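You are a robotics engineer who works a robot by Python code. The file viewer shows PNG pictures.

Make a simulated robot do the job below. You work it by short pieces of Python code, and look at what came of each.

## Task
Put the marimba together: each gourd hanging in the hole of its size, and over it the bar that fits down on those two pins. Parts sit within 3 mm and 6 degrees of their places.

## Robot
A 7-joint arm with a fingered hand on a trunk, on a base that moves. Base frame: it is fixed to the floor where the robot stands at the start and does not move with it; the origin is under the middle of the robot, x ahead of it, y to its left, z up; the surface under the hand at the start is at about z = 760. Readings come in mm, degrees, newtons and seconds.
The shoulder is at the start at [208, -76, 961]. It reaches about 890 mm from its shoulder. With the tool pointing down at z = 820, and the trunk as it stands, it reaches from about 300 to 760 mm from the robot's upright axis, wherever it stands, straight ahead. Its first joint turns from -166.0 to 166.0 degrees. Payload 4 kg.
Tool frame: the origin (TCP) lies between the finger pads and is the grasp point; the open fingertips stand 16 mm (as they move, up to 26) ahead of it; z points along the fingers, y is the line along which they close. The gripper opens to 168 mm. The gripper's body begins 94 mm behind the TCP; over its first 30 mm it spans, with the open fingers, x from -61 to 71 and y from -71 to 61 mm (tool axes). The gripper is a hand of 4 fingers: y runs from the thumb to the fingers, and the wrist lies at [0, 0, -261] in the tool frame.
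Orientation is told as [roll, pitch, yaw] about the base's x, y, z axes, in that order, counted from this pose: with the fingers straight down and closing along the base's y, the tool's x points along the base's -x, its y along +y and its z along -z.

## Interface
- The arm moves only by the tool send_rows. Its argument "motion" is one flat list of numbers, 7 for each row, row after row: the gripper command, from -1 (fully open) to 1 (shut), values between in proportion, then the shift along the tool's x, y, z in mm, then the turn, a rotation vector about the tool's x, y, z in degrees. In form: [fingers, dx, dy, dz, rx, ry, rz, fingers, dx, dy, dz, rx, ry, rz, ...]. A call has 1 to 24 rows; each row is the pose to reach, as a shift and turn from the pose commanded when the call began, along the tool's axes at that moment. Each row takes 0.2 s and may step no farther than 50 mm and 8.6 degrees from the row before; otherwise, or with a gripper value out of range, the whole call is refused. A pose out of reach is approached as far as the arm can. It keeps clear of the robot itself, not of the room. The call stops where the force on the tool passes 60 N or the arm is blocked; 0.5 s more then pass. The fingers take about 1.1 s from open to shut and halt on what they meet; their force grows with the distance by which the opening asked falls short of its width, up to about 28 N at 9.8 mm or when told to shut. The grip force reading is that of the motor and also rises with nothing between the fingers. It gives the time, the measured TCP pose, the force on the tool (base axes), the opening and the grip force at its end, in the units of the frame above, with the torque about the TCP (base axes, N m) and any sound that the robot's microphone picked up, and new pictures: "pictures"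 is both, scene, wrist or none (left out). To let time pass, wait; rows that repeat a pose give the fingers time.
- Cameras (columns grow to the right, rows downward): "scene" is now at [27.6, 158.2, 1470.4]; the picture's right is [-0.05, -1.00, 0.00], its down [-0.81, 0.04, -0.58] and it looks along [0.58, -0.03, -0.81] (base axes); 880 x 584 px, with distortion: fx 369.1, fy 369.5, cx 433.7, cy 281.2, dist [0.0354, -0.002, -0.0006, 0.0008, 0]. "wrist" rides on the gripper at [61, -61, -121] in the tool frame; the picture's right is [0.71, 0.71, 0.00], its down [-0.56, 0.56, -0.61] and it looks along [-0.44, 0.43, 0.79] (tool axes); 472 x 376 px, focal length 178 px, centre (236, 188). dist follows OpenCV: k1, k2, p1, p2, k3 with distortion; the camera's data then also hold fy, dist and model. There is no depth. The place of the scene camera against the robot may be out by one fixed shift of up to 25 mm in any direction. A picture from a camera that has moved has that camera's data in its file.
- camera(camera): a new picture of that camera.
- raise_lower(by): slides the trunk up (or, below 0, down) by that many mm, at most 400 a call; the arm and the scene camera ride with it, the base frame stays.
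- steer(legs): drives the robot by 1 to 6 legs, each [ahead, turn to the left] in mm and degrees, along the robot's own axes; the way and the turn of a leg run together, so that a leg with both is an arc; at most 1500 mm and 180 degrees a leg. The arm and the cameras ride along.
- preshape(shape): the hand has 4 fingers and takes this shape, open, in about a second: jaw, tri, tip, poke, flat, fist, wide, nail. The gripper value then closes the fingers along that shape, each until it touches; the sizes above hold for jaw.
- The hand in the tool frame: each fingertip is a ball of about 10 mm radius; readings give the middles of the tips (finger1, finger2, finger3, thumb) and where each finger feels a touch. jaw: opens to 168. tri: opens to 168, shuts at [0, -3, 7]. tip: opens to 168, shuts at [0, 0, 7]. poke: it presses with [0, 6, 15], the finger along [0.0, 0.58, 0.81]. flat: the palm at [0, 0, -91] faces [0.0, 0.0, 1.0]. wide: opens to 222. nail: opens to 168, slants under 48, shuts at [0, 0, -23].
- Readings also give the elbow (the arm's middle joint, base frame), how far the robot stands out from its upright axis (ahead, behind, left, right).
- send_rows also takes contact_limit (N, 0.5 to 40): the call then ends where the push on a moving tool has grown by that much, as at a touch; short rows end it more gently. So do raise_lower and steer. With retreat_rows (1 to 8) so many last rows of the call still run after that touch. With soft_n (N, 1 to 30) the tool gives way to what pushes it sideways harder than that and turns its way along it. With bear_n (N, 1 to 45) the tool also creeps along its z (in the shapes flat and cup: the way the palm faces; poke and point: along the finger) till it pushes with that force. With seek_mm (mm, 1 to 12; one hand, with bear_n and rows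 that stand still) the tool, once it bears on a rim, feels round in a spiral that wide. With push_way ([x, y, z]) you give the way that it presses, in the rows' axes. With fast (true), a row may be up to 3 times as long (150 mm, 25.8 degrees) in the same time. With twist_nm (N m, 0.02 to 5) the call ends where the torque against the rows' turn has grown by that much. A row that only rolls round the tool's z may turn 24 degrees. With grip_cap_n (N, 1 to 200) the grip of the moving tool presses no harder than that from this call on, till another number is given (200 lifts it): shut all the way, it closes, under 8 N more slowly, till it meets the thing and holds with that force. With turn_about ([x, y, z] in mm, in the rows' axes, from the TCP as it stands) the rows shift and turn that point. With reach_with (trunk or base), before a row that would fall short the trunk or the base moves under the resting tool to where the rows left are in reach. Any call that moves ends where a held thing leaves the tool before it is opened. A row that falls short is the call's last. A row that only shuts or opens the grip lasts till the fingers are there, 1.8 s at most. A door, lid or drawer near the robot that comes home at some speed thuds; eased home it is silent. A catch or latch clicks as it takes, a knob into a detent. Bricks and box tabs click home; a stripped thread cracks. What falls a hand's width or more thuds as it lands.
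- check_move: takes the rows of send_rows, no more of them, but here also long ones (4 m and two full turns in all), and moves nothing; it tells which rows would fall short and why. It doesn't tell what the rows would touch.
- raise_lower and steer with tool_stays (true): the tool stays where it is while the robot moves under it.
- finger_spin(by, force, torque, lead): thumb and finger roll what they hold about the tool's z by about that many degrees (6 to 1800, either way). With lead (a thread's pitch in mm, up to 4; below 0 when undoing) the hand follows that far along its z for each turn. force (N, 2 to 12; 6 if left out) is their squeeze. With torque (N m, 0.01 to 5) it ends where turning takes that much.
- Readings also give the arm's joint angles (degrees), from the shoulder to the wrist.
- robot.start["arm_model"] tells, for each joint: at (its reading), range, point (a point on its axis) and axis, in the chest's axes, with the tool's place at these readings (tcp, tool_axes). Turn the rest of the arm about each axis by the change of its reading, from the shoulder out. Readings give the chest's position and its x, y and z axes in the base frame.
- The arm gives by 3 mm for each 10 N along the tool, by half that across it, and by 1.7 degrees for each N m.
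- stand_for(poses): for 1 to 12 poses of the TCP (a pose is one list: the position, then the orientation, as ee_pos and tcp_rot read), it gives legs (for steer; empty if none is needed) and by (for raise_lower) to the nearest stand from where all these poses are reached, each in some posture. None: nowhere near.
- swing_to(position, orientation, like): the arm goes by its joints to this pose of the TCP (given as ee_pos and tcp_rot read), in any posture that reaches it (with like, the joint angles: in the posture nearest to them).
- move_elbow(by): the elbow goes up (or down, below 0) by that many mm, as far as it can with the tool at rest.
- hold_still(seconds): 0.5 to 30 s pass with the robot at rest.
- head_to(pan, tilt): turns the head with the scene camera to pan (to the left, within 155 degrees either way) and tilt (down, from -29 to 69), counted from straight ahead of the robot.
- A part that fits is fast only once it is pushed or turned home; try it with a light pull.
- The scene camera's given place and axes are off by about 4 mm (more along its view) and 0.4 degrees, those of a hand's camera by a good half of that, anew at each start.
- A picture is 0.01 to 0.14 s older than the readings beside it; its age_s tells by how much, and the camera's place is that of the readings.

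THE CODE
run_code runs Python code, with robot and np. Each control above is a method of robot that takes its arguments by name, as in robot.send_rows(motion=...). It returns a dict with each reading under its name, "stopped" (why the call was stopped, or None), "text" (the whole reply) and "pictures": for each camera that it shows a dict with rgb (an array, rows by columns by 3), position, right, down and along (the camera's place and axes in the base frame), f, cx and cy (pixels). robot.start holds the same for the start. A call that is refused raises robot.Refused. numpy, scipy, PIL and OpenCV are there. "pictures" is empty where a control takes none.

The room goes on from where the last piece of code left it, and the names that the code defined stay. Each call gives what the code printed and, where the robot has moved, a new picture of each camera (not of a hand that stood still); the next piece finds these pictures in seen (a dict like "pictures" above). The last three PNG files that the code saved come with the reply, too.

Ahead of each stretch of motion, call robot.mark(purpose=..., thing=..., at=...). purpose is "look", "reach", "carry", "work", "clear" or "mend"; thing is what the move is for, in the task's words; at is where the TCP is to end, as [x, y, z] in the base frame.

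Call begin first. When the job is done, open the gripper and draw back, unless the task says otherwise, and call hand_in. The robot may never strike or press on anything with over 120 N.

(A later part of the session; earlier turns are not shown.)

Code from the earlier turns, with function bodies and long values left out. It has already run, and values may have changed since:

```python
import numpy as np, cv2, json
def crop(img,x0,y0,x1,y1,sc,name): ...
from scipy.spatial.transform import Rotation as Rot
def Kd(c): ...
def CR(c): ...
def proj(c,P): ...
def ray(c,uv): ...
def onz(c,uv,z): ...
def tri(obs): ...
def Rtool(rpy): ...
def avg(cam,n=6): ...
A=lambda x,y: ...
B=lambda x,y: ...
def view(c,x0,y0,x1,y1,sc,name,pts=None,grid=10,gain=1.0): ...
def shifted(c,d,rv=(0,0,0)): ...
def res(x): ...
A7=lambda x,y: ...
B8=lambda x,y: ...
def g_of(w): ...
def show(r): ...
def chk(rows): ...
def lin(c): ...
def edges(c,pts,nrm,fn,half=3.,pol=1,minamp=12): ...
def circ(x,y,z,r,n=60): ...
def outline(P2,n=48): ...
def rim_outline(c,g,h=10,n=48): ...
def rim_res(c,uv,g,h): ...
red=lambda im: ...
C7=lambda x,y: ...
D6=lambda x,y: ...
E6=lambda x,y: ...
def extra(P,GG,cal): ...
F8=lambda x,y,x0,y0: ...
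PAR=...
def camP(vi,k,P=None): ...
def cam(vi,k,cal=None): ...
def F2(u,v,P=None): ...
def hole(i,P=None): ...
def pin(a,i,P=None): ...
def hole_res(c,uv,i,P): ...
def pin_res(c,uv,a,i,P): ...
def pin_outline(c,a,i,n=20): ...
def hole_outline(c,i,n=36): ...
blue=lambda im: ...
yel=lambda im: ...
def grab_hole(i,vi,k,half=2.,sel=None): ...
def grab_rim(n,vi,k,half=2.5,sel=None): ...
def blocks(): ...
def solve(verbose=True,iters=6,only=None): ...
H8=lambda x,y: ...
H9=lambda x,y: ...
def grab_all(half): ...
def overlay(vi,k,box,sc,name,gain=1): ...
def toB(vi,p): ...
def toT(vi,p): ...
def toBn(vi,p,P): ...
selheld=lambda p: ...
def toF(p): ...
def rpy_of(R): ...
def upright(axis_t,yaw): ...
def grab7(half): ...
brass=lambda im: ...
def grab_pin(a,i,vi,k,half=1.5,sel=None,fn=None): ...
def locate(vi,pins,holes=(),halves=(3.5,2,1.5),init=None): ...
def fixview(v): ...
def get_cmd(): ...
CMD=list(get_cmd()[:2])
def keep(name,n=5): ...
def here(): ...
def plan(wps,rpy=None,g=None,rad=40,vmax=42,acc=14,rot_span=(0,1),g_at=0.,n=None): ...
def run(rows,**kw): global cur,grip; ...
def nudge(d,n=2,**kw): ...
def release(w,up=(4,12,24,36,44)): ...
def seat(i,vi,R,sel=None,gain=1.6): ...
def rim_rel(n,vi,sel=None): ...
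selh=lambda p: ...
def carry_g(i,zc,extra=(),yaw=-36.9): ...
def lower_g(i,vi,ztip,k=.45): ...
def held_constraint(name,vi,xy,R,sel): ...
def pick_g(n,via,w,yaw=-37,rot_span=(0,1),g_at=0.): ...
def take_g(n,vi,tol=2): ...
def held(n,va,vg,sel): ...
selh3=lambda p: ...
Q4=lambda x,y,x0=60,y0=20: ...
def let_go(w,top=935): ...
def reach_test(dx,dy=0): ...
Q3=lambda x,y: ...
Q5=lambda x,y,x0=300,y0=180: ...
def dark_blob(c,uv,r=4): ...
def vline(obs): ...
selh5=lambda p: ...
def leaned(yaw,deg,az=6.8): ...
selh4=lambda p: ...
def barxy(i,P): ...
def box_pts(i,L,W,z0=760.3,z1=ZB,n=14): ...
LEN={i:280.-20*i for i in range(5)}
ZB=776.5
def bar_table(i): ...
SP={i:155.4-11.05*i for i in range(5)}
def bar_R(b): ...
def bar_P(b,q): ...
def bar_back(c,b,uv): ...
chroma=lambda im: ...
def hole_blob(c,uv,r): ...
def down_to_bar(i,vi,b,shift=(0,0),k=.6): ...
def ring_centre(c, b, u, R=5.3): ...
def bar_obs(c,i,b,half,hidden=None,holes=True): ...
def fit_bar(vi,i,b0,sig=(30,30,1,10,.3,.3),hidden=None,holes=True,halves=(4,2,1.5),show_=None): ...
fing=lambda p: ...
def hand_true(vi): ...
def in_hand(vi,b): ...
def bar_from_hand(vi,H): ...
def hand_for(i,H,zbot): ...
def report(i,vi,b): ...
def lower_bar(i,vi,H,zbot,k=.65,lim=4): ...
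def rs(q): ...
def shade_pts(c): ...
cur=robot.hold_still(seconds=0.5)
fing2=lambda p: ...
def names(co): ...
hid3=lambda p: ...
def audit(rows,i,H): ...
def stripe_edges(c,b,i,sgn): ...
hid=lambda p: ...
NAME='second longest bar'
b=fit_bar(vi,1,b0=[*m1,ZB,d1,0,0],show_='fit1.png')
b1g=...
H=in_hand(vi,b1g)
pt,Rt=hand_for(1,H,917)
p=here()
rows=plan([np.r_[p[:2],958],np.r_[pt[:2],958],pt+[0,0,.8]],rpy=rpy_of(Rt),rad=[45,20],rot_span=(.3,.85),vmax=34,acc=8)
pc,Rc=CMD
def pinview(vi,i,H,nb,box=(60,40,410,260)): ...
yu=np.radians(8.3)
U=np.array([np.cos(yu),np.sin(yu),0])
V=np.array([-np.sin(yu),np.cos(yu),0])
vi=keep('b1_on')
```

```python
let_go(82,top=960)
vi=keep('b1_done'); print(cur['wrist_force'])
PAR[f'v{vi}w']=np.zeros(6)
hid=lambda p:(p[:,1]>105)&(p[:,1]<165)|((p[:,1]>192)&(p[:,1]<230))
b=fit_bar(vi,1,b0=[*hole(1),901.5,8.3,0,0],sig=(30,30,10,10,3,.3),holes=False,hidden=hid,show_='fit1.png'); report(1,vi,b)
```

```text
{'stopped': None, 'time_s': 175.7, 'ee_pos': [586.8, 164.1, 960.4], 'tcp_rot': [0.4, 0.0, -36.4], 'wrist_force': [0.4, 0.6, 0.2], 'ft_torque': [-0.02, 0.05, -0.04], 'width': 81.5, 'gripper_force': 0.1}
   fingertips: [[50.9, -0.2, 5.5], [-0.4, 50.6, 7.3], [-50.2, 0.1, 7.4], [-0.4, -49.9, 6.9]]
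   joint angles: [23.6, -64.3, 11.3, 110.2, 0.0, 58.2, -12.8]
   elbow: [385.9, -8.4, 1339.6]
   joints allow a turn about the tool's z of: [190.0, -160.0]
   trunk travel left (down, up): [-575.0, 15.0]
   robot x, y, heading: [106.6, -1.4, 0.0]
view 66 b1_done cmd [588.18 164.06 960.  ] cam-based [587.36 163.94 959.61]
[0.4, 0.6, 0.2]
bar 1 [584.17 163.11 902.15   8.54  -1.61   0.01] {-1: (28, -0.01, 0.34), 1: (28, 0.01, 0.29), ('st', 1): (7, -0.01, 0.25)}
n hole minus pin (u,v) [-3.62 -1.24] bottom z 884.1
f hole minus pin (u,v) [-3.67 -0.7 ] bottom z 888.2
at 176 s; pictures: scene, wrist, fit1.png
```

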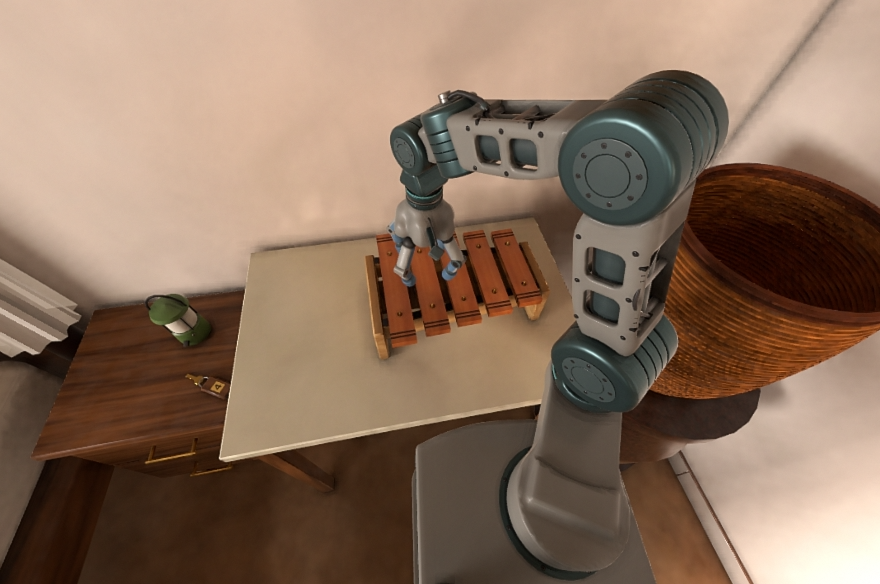

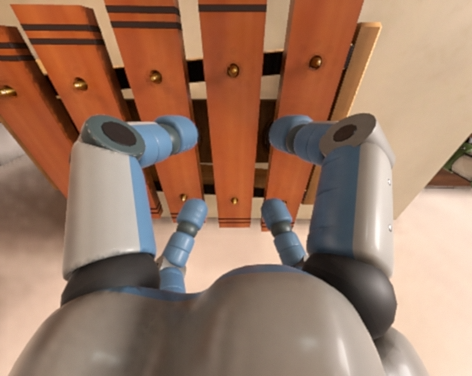

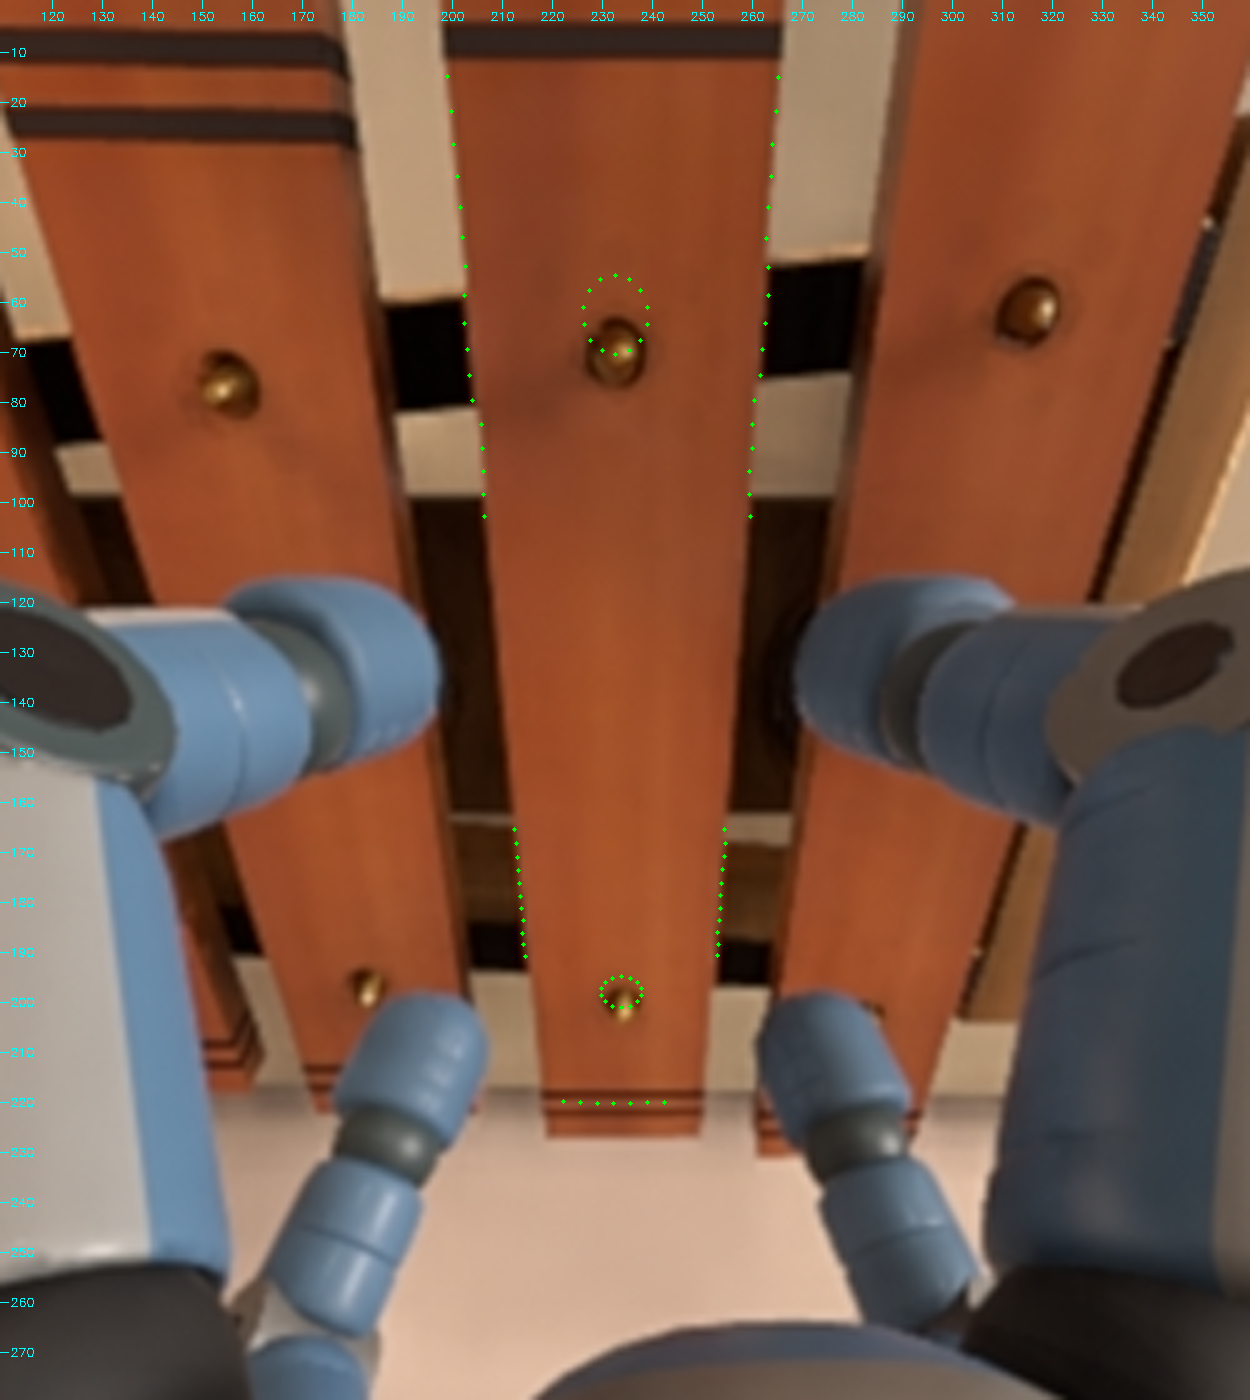

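```python
end=np.r_[hole(2),1015.]-105*U+20*V
robot.mark(purpose='clear',thing='marimba',at=[float(x_) for x_ in end])
p=here()
rows=plan([p+[-10,-6,35],end],g=-1,rad=30,vmax=30,acc=9)
print(len(rows)); r=run(rows)
vi=keep('final'); PAR[f'v{vi}w']=np.zeros(6)
c=cam(vi,'w'); pts=[]
for i in range(5):
    bb=np.r_[hole(i),901.3,8.3,0,0]
    pts.append(proj(c,bar_P(bb,np.array([[a*LEN[i]/2,s_*24,0] for a in(-1,1) for s_ in(-1,1)]))))
    for a in 'nf': q=pin(a,i); pts.append(proj(c,np.array([[q[0],q[1],909.]])))
view(c,80,50,380,270,5,'final.png',pts=np.concatenate(pts))
view(cam(vi,'s'),340,200,580,380,6,'final_scene.png',gain=1.2)
```

```text
7
{'stopped': None, 'time_s': 177.6, 'ee_pos': [490.9, 104.7, 1015.8], 'tcp_rot': [0.4, -0.2, -36.4], 'wrist_force': [-0.3, 0.9, 0.4], 'ft_torque': [-0.01, -0.02, -0.03], 'width': 166.8, 'gripper_force': 0.1}
   fingertips: [[93.4, 0.4, 6.6], [0.1, 92.9, 5.9], [-93.4, 0.7, 6.6], [0.2, -94.1, 6.9]]
   joint angles: [29.2, -75.8, -13.2, 125.9, 0.3, 66.9, -7.0]
   elbow: [297.8, -98.8, 1351.9]
   joints allow a turn about the tool's z of: [180.0, -160.0]
   trunk travel left (down, up): [-575.0, 15.0]
   robot x, y, heading: [106.7, -1.4, 0.0]
view 67 final cmd [ 490.86  103.94 1015.  ] cam-based [ 488.83  105.62 1013.13]
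at 178 s; pictures: scene, wrist, final.png, final_scene.png
```

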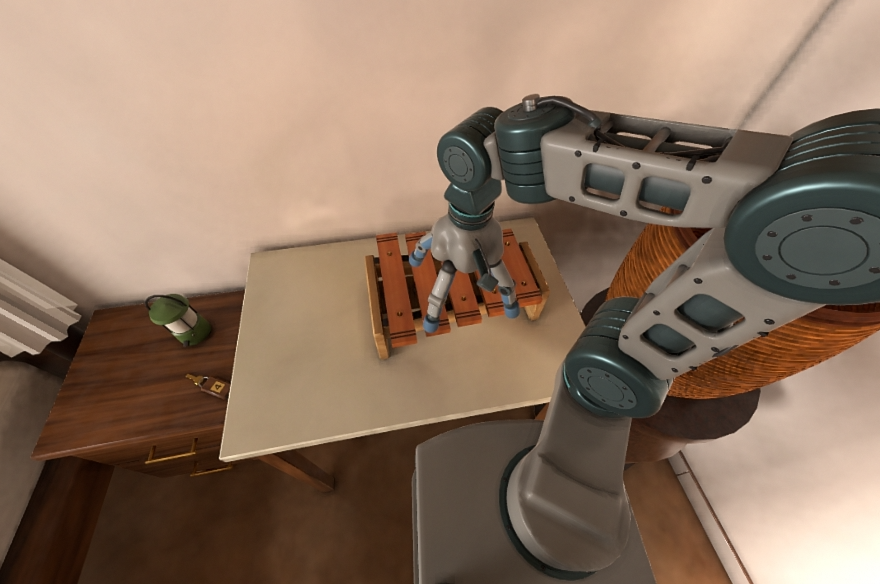

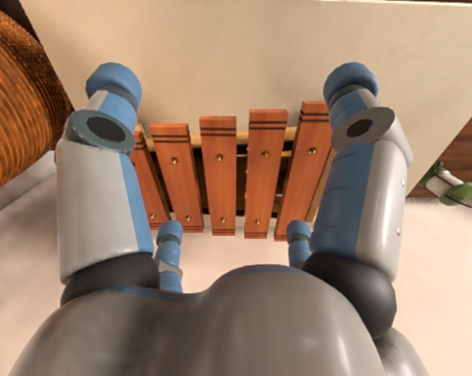

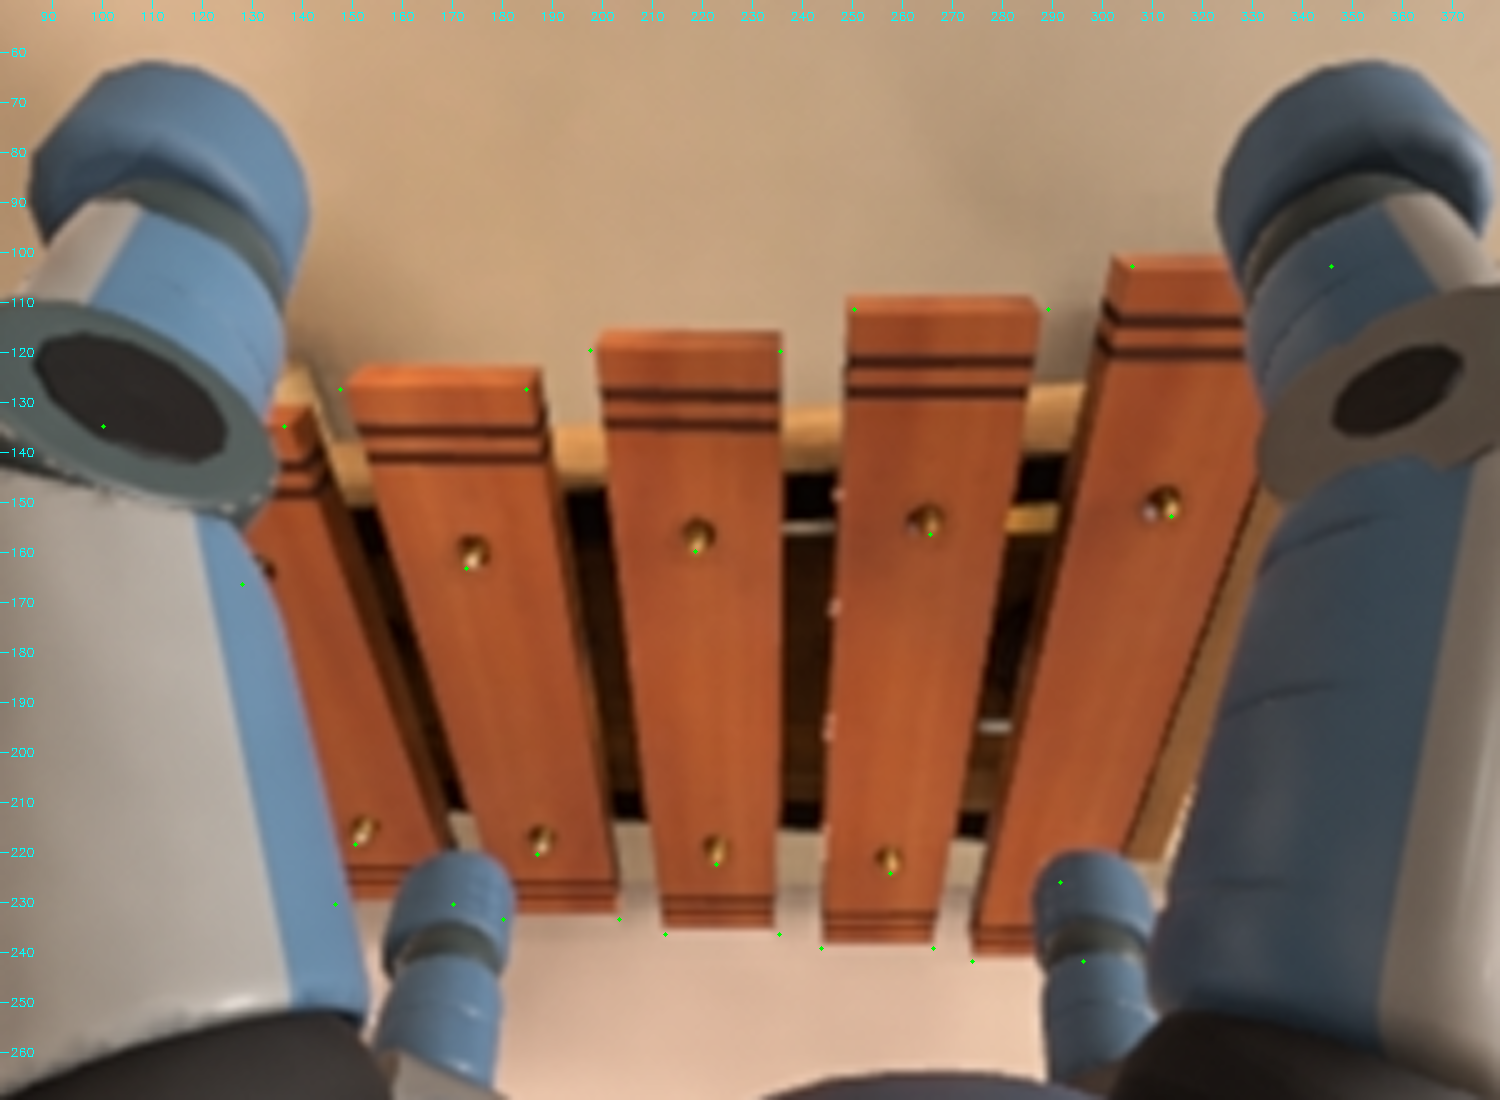

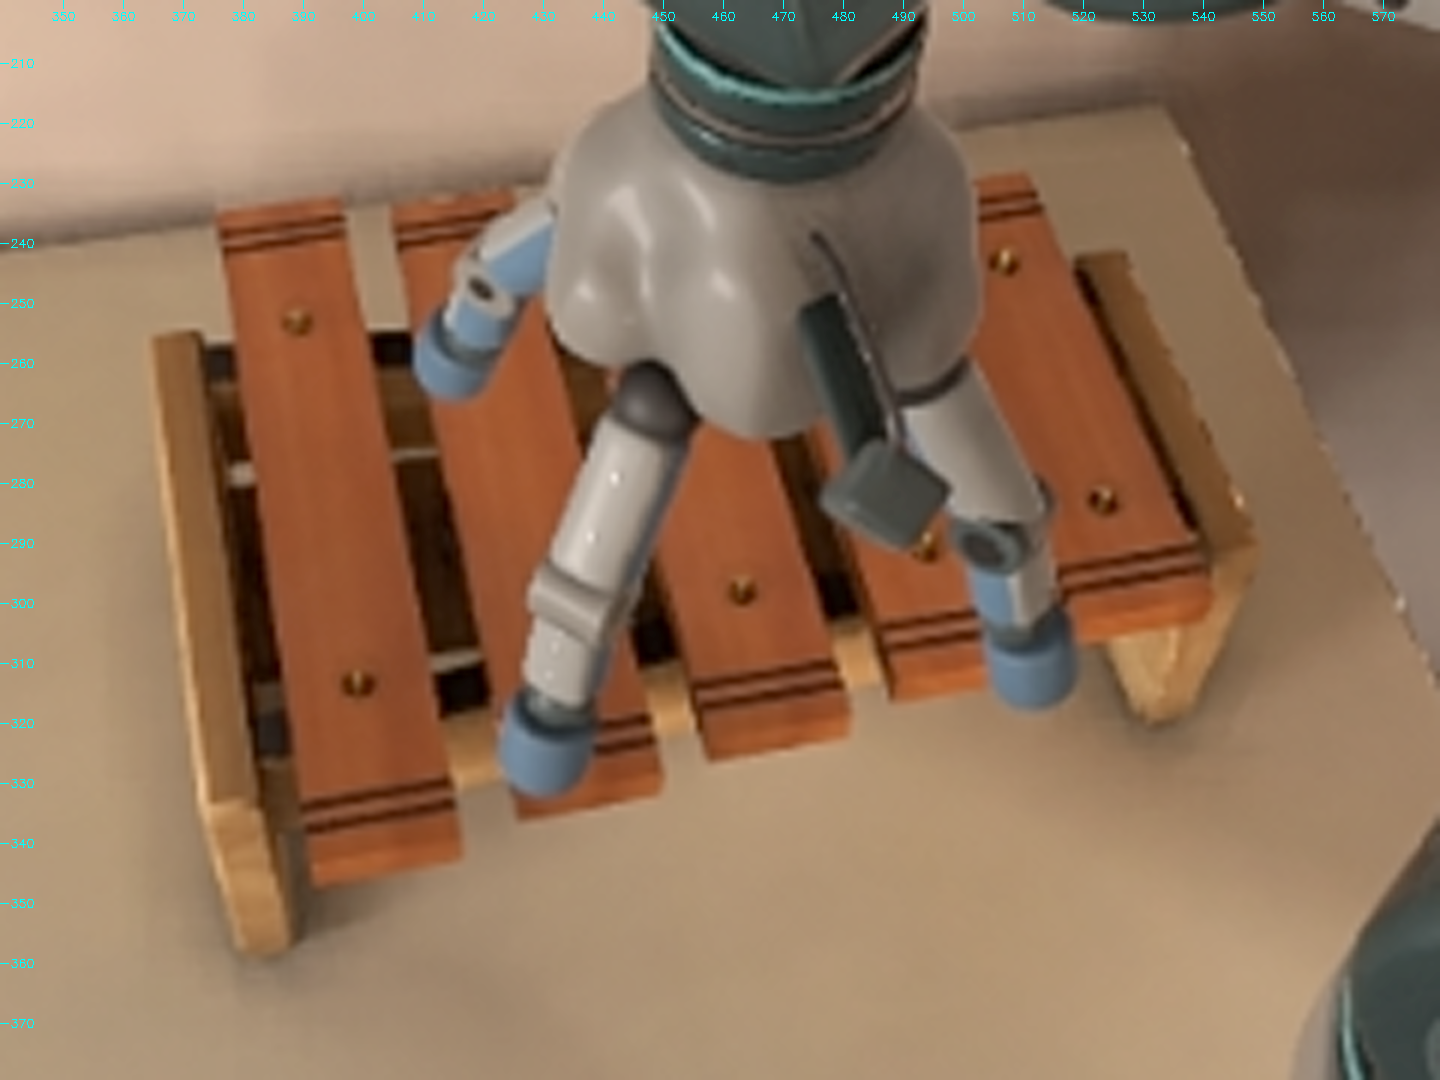

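Request:
hand_in()

```text
Handed in.
```

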